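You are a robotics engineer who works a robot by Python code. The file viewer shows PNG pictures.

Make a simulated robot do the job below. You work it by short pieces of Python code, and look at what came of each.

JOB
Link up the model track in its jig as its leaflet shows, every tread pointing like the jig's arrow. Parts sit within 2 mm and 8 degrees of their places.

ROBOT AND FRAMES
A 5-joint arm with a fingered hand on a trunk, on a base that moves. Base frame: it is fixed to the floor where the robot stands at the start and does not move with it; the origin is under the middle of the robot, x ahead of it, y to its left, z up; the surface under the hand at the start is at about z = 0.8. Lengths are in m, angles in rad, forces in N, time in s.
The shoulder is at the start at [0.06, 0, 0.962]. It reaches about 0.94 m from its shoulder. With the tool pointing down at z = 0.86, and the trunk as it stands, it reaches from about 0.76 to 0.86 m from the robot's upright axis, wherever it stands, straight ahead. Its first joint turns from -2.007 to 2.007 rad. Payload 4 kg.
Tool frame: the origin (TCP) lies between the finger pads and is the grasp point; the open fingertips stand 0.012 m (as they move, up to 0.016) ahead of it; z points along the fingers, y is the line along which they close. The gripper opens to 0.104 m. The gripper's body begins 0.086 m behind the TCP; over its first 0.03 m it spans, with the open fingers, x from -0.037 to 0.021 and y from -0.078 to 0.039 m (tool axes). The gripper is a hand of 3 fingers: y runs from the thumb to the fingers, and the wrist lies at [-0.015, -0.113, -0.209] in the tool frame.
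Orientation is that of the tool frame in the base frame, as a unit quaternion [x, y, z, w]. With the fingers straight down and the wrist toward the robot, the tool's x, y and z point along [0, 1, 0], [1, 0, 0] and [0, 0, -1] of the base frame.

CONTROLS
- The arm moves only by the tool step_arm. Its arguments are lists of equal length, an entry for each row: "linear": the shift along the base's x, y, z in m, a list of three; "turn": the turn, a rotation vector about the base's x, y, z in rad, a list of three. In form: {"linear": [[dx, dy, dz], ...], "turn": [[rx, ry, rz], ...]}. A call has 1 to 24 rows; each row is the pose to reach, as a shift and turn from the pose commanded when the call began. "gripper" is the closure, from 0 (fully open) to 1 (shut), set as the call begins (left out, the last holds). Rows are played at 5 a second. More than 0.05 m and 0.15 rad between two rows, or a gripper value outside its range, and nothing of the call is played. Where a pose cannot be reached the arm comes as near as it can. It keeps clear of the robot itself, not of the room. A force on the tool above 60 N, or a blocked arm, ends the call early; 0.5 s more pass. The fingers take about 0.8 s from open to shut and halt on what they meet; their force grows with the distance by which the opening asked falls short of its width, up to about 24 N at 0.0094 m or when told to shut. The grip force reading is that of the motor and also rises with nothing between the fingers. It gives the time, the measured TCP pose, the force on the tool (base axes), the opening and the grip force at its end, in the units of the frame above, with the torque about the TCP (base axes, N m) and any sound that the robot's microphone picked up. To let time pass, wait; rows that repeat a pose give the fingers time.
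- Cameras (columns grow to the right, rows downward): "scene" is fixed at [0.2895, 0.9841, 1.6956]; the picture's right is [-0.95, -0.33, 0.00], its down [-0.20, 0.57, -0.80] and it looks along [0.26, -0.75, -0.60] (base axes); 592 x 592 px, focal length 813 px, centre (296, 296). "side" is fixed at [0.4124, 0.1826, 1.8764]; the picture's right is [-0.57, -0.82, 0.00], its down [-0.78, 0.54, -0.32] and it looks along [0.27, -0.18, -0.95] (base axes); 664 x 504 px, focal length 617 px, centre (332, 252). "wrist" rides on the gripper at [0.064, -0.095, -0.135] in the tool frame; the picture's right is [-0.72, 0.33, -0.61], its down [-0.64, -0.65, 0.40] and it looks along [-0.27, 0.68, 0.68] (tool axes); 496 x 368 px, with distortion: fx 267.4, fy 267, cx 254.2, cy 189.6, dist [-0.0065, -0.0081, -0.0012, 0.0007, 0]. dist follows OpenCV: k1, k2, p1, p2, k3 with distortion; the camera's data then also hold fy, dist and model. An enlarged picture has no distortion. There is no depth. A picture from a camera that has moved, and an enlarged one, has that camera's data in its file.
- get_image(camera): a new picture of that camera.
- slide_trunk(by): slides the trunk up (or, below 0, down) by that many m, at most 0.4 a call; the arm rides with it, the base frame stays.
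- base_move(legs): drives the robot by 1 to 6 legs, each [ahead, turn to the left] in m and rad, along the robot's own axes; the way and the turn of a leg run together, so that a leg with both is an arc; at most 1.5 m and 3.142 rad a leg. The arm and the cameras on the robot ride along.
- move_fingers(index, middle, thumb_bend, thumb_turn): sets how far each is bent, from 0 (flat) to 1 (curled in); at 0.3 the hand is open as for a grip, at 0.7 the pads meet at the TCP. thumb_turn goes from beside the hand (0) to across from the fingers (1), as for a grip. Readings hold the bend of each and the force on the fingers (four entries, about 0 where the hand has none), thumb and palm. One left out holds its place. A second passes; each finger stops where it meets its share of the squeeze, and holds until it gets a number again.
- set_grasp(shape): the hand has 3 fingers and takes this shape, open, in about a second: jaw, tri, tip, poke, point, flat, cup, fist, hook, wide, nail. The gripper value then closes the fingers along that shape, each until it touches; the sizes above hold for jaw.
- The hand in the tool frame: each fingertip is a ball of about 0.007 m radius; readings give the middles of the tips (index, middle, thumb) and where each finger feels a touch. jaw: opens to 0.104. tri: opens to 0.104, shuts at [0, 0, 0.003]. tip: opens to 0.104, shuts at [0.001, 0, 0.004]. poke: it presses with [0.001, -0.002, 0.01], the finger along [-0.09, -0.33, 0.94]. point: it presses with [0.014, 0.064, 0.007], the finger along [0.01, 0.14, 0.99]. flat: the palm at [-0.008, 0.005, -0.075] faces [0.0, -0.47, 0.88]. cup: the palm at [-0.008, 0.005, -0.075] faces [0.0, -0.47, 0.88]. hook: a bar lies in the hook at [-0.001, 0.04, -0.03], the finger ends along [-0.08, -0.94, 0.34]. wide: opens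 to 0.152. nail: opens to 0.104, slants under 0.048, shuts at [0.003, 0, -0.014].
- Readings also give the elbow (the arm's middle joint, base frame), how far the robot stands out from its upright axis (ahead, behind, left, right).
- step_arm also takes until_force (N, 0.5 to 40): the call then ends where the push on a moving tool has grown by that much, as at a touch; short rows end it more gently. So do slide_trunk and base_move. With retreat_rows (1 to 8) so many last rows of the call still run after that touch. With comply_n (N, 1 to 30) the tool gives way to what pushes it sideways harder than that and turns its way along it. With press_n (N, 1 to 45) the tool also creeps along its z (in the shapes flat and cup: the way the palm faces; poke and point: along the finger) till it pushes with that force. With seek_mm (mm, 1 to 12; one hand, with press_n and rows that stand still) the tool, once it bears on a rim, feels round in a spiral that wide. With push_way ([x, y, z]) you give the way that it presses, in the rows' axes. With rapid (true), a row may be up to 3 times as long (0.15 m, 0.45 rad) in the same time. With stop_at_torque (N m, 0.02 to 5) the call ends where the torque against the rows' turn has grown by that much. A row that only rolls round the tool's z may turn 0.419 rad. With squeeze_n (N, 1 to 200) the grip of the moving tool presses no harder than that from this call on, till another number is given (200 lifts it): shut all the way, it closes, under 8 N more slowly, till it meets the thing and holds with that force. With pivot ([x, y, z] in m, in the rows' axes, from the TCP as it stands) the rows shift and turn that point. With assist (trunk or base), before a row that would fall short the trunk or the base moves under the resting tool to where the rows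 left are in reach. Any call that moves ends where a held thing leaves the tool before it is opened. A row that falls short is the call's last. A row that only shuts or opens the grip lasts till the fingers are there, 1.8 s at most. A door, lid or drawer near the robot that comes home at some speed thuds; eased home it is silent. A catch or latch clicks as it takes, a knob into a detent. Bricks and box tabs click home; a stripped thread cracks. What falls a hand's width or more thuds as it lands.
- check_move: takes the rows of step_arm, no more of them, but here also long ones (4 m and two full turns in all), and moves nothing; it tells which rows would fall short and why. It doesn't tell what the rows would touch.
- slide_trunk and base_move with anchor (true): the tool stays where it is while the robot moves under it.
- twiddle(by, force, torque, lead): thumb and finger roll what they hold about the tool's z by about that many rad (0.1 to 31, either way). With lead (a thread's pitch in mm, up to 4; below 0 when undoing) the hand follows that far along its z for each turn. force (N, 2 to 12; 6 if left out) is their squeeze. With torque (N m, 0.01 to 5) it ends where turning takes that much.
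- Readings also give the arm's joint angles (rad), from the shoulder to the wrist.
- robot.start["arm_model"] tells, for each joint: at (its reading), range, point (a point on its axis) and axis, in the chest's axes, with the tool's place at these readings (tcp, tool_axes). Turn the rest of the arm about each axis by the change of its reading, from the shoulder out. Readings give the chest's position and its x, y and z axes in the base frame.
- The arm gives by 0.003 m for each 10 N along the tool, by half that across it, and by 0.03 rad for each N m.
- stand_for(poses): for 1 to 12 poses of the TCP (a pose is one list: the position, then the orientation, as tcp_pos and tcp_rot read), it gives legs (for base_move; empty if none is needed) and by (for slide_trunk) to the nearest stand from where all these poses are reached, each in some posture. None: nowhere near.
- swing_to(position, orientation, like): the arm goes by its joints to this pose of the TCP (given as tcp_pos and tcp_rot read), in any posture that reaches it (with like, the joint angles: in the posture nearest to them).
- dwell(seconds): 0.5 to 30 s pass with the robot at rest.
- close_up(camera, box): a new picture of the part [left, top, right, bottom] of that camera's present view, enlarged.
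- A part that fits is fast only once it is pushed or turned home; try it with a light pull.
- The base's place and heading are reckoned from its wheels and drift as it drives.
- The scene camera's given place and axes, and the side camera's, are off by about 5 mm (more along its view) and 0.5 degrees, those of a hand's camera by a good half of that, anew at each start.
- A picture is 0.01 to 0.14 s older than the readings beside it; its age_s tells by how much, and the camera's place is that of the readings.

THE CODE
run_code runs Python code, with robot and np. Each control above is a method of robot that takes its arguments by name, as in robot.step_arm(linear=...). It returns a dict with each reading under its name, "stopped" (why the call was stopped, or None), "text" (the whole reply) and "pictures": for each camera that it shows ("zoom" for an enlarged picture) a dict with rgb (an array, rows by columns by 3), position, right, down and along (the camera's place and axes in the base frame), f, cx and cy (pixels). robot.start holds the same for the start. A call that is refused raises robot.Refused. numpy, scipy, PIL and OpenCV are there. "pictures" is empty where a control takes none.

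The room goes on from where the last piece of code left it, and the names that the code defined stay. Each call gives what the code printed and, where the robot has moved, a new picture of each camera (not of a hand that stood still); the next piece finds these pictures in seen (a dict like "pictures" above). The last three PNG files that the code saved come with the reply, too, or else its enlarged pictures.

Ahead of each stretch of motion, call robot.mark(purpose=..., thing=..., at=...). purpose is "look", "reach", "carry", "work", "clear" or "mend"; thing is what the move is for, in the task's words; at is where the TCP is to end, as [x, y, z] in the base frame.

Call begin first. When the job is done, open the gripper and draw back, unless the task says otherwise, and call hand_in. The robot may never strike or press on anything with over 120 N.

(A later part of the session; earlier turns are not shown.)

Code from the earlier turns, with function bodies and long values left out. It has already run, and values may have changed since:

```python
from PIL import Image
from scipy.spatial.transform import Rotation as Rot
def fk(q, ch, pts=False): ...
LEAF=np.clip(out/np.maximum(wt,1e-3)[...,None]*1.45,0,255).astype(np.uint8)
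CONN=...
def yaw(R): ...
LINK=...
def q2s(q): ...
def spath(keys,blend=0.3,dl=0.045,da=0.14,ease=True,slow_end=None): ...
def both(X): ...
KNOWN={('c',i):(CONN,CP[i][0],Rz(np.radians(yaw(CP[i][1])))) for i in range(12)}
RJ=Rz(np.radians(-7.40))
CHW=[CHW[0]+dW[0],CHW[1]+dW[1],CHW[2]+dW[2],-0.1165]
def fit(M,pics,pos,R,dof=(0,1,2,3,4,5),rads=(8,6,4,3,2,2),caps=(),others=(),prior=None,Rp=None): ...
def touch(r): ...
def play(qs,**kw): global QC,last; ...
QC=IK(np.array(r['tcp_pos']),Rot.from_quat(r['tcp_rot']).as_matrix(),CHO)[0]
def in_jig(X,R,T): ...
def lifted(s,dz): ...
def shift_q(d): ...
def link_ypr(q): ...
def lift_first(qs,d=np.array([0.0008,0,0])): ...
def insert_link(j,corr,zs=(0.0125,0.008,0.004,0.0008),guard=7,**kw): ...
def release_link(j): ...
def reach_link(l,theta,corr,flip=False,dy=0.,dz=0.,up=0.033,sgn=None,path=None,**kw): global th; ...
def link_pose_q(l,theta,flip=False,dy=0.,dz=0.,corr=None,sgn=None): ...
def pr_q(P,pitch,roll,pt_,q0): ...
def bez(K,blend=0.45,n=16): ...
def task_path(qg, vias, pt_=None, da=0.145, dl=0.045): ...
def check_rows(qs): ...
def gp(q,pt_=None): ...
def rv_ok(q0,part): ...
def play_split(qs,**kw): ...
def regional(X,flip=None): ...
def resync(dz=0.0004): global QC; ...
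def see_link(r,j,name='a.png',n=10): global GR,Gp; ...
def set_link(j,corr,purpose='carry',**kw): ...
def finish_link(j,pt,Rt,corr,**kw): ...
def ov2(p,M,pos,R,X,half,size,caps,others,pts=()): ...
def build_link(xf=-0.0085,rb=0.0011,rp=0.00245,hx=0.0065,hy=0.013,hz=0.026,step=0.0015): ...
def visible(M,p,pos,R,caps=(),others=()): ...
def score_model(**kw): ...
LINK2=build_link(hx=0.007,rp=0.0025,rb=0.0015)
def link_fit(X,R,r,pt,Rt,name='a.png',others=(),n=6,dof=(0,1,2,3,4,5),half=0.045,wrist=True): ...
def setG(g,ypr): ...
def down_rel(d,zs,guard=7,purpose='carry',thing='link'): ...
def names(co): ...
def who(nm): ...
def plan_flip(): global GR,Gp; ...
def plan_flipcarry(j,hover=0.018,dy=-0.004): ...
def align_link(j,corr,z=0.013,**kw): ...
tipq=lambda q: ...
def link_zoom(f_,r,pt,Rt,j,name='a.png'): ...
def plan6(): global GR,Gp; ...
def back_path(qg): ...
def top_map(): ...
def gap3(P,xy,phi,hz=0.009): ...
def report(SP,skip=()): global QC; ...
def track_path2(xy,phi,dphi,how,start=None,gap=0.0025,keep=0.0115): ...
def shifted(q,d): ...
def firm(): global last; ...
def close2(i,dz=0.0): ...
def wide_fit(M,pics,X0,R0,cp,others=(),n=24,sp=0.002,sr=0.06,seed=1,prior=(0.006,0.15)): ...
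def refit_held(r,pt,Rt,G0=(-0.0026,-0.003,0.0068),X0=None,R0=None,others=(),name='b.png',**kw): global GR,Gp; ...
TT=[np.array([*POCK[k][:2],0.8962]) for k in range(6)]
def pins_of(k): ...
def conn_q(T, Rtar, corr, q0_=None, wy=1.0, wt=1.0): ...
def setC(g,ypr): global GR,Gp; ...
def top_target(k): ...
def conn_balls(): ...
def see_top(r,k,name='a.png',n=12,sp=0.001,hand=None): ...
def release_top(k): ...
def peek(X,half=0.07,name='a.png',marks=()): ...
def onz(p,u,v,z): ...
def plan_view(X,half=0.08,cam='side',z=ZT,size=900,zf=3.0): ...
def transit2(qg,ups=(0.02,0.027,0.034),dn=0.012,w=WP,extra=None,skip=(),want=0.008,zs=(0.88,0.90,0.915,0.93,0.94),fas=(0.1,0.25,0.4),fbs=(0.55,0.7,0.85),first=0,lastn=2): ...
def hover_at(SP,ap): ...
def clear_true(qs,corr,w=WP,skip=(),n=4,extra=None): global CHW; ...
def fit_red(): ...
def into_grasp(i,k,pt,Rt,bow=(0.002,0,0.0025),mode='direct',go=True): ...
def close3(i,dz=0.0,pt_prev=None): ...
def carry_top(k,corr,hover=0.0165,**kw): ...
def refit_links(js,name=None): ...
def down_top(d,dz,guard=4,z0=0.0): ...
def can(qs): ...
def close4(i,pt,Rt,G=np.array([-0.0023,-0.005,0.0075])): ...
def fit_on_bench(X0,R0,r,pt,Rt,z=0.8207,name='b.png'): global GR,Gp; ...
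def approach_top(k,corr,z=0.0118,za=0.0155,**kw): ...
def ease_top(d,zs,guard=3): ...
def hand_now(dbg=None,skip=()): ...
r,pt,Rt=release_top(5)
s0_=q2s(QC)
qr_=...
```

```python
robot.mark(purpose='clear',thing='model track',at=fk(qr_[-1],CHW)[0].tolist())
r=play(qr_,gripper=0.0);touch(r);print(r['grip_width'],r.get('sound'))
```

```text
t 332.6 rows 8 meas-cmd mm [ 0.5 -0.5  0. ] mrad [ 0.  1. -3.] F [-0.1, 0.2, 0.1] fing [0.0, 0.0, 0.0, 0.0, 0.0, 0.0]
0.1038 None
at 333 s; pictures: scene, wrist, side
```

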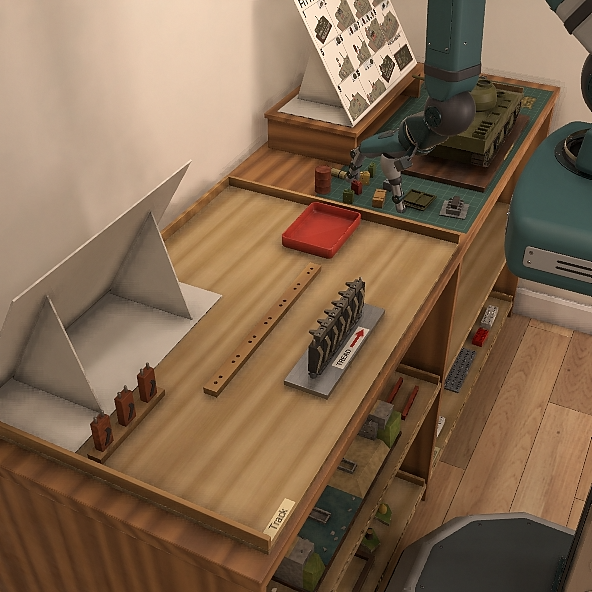

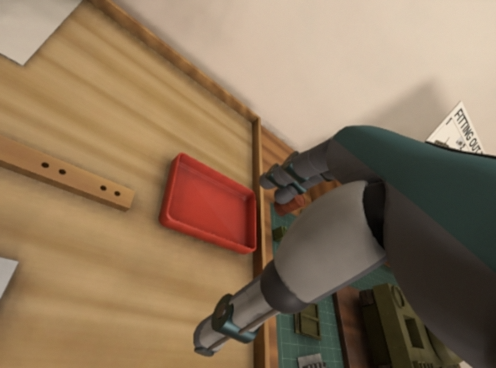

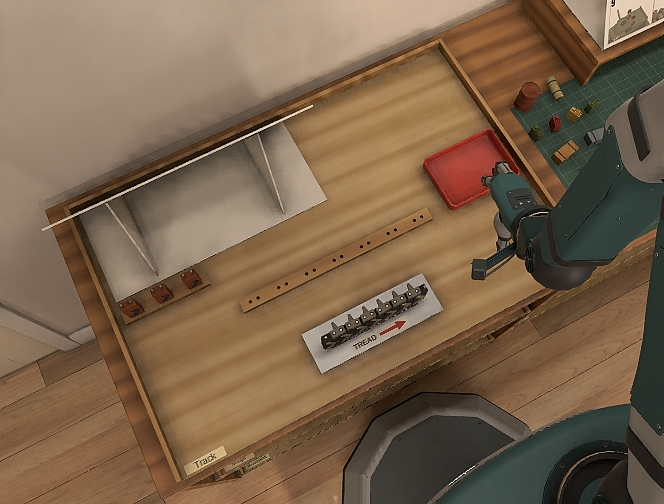

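```python
def final_check():
    refit_links(range(7))
    for k in range(6):
        T=TT[k];pics=both(T);oth=[(LINK2 if o[0] is LINK else o[0],o[1],o[2]) for k_,o in KNOWN.items() if k_!=('t',k) and np.linalg.norm(o[1]-T)<0.06]
        f=wide_fit(CONN,pics,T,RJ,[],oth,n=6,sp=0.0006,sr=0.03);print('top',k,f[2],end=' ');in_jig(f[0],f[1],T)
    for k in range(6):
        print('lower (as measured when set)',k,end=' ');X,R=KNOWN[('p',k)][1:];print(X.round(4),Rot.from_matrix(RJ.T@R).as_euler('ZYX',degrees=True).round(1))
final_check()
a_=robot.close_up(camera='scene',box=[275,265,395,405])['pictures']['zoom']['rgb']
b_=robot.close_up(camera='side',box=[295,260,450,380])['pictures']['zoom']['rgb']
Image.fromarray(a_).save('a.png');Image.fromarray(b_).save('b.png')
```

```text
0 {'n': 610, 'inl': 0.95, 'med': 0.2} moved [-0.2 -0.5  0. ] off target (jig axes) mm [ 0.28 -0.54  0.31] ypr [-0.2 -0.   0.6]
1 {'n': 451, 'inl': 0.95, 'med': 0.21} moved [ 0.1 -0.  -0.3] off target (jig axes) mm [ 0.21 -0.7   0.  ] ypr [ 1.  -0.1 -0.2]
2 {'n': 448, 'inl': 0.94, 'med': 0.23} moved [0.3 0.1 0. ] off target (jig axes) mm [ 0.02 -0.69  0.  ] ypr [ 2.3 -0.  -0.2]
3 {'n': 449, 'inl': 0.97, 'med': 0.18} moved [-0.2  0.1  0. ] off target (jig axes) mm [0.17 0.07 0.  ] ypr [-2.5 -0.1 -0.2]
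4 {'n': 443, 'inl': 0.96, 'med': 0.17} moved [ 0.1 -0.3  0. ] off target (jig axes) mm [0.5  0.08 0.  ] ypr [ 1.1 -0.  -0.3]
5 {'n': 445, 'inl': 0.94, 'med': 0.17} moved [0.1 0.2 0. ] off target (jig axes) mm [0.21 0.35 0.  ] ypr [ 1.1  0.  -0.1]
6 {'n': 515, 'inl': 0.96, 'med': 0.18} moved [0.1 0.4 0. ] off target (jig axes) mm [0.18 0.49 0.  ] ypr [ 0.9 -0.1 -0.7]
top 0 {'n': 448, 'inl': 0.9, 'med': 0.2} off target (jig axes) mm [ 0.15 -0.67 -0.32] ypr [ 2.2 -0.1  0.5]
top 1 {'n': 429, 'inl': 0.95, 'med': 0.2} off target (jig axes) mm [ 0.01 -0.16 -0.34] ypr [-5.6 -0.2  0.1]
top 2 {'n': 432, 'inl': 0.94, 'med': 0.2} off target (jig axes) mm [ 0.56 -0.26 -0.37] ypr [-0.9 -0.2  0.1]
top 3 {'n': 434, 'inl': 0.91, 'med': 0.2} off target (jig axes) mm [-0.12 -0.08 -0.33] ypr [ 4.5 -0.1 -0. ]
top 4 {'n': 432, 'inl': 0.92, 'med': 0.21} off target (jig axes) mm [ 0.39 -0.04 -0.37] ypr [ 0.8 -0.3  0.1]
top 5 {'n': 432, 'inl': 0.94, 'med': 0.23} off target (jig axes) mm [ 0.06  0.49 -0.31] ypr [-2.1 -0.5 -0.2]
lower (as measured when set) 0 [0.5702 0.0639 0.8321] [-0.3 -0.4  0.2]
lower (as measured when set) 1 [0.5669 0.0361 0.832 ] [ 0.  -0.1  0.2]
lower (as measured when set) 2 [0.563  0.0083 0.832 ] [-0.3  0.   0. ]
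lower (as measured when set) 3 [ 0.5592 -0.0199  0.832 ] [-0.4 -0.3  0. ]
lower (as measured when set) 4 [ 0.5558 -0.0478  0.8319] [ 0.8 -0.3  0. ]
lower (as measured when set) 5 [ 0.5523 -0.0754  0.8318] [-0.4 -0.4  0.1]
at 333 s; pictures: a.png, b.png
```

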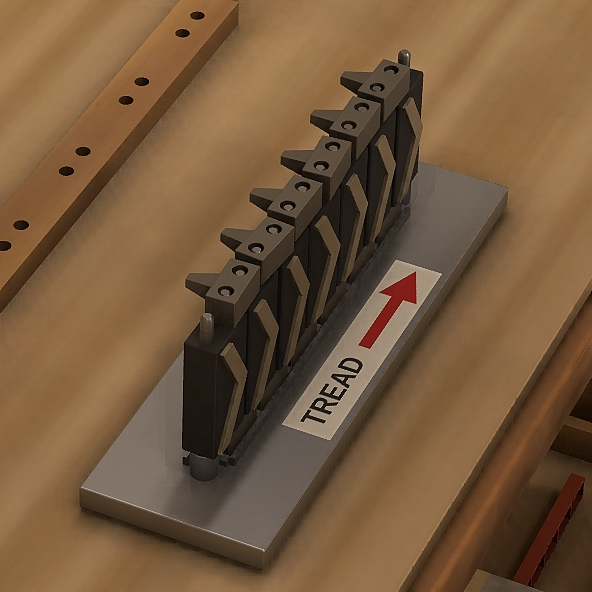

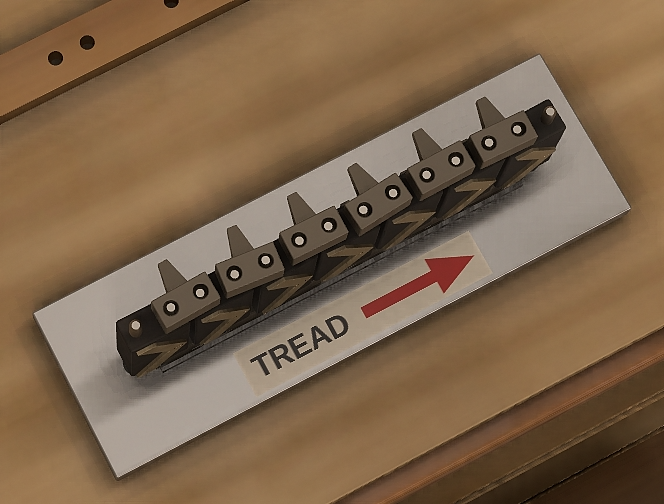

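```python
def top_yaws(reps=3):
    out=[]
    for k in range(6):
        T=TT[k];oth=[(LINK2 if o[0] is LINK else o[0],o[1],o[2]) for k_,o in KNOWN.items() if k_!=('t',k) and np.linalg.norm(o[1]-T)<0.06];ys=[]
        for _ in range(reps):
            pics=both(T);f=fit(CONN,pics,KNOWN[('t',k)][1],KNOWN[('t',k)][2],(0,1,2,5),(5,3,2,2),others=oth);ys.append(yaw(RJ.T@f[1]))
        out.append((round(float(np.mean(ys)),1),round(float(np.std(ys)),1),round(float(yaw(RJ.T@KNOWN[('t',k)][2])),1)))
    return out
print('now (mean, sd, when set)',top_yaws())
d_=robot.dwell(seconds=5)
print('after 5 s',top_yaws())
print('jig yaw',yaw(RJ))
z_=robot.close_up(camera='side',box=[322,300,392,353])['pictures']['zoom']['rgb'];Image.fromarray(z_).save('a.png')
```

```text
now (mean, sd, when set) [(2.2, 0.0, 1.2), (-5.6, 0.0, -0.9), (-0.9, 0.0, 2.6), (4.5, 0.0, 3.8), (0.8, 0.0, -0.6), (-2.1, 0.0, -2.7)]
after 5 s [(2.2, 0.0, 1.2), (-5.6, 0.0, -0.9), (-0.9, 0.0, 2.6), (4.5, 0.0, 3.8), (0.8, 0.0, -0.6), (-2.1, 0.0, -2.7)]
jig yaw -7.400000000000001
at 338 s; pictures: scene, wrist, side, a.png
```

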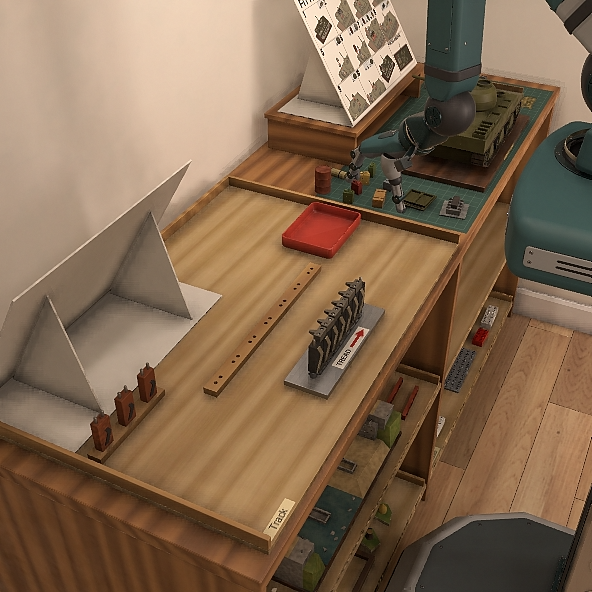

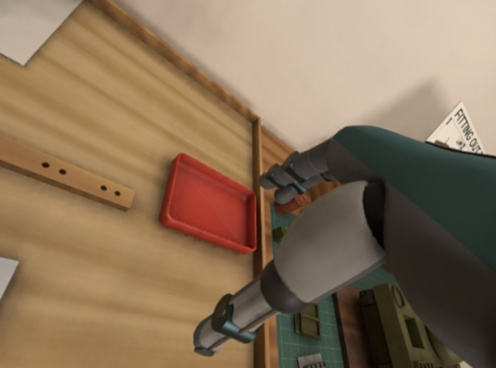

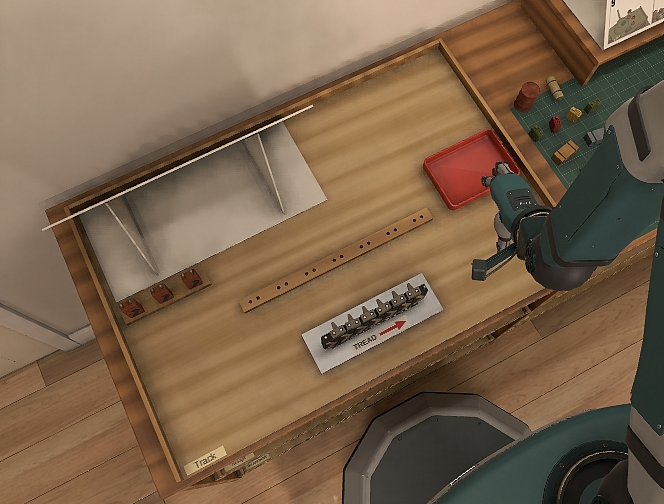

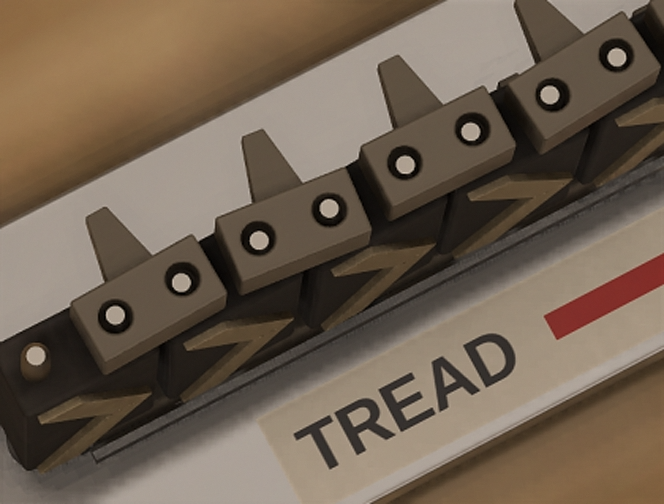

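```python
st_=robot.start['pictures']
row_=[]
for cam in ('scene','side'):
    a0=st_[cam]['rgb'];a1=robot.get_image(camera=cam)['pictures'][cam]['rgb']
    Image.fromarray(np.hstack([a0,a1])).resize((int(a0.shape[1]*2*1.4),int(a0.shape[0]*1.4)),Image.LANCZOS).save('a.png' if cam=='scene' else 'b.png')
```

```text
at 338 s; pictures: a.png, b.png
```

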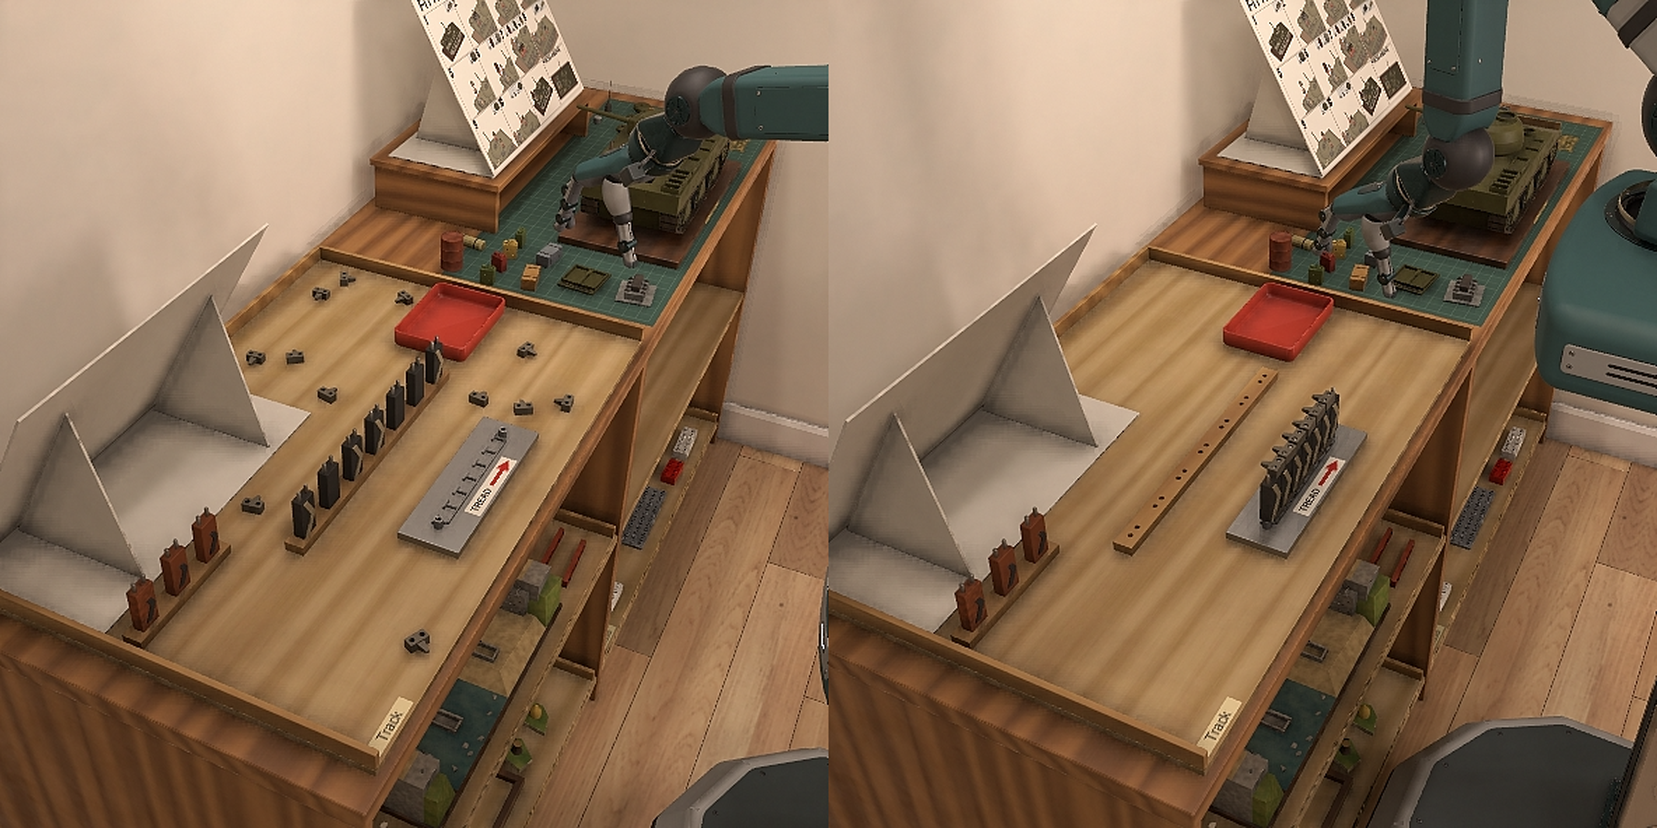

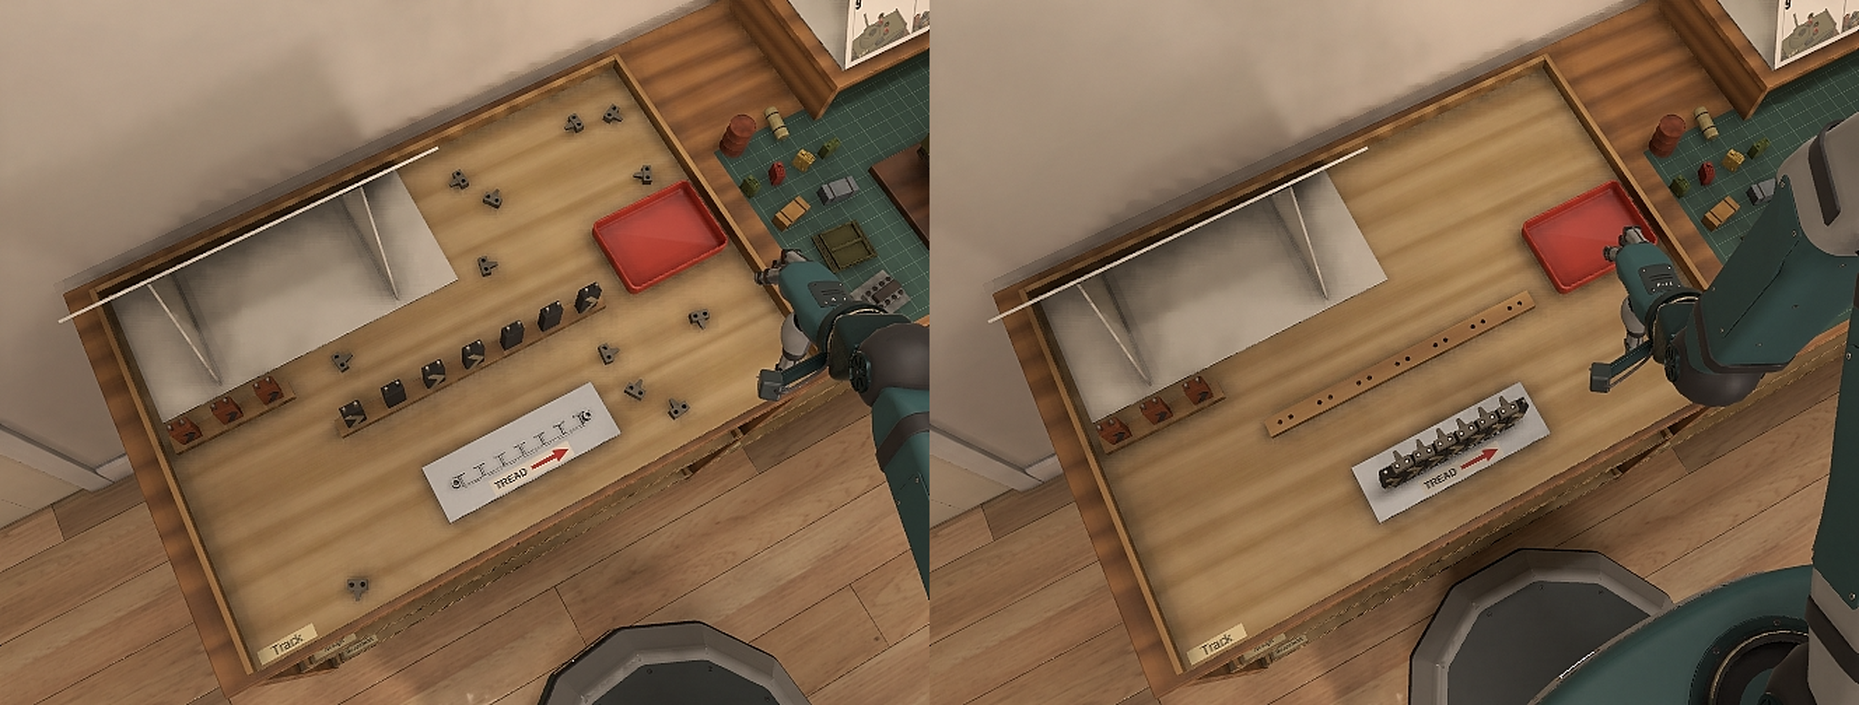

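Request:
hand_in()

```text
Handed in.
```

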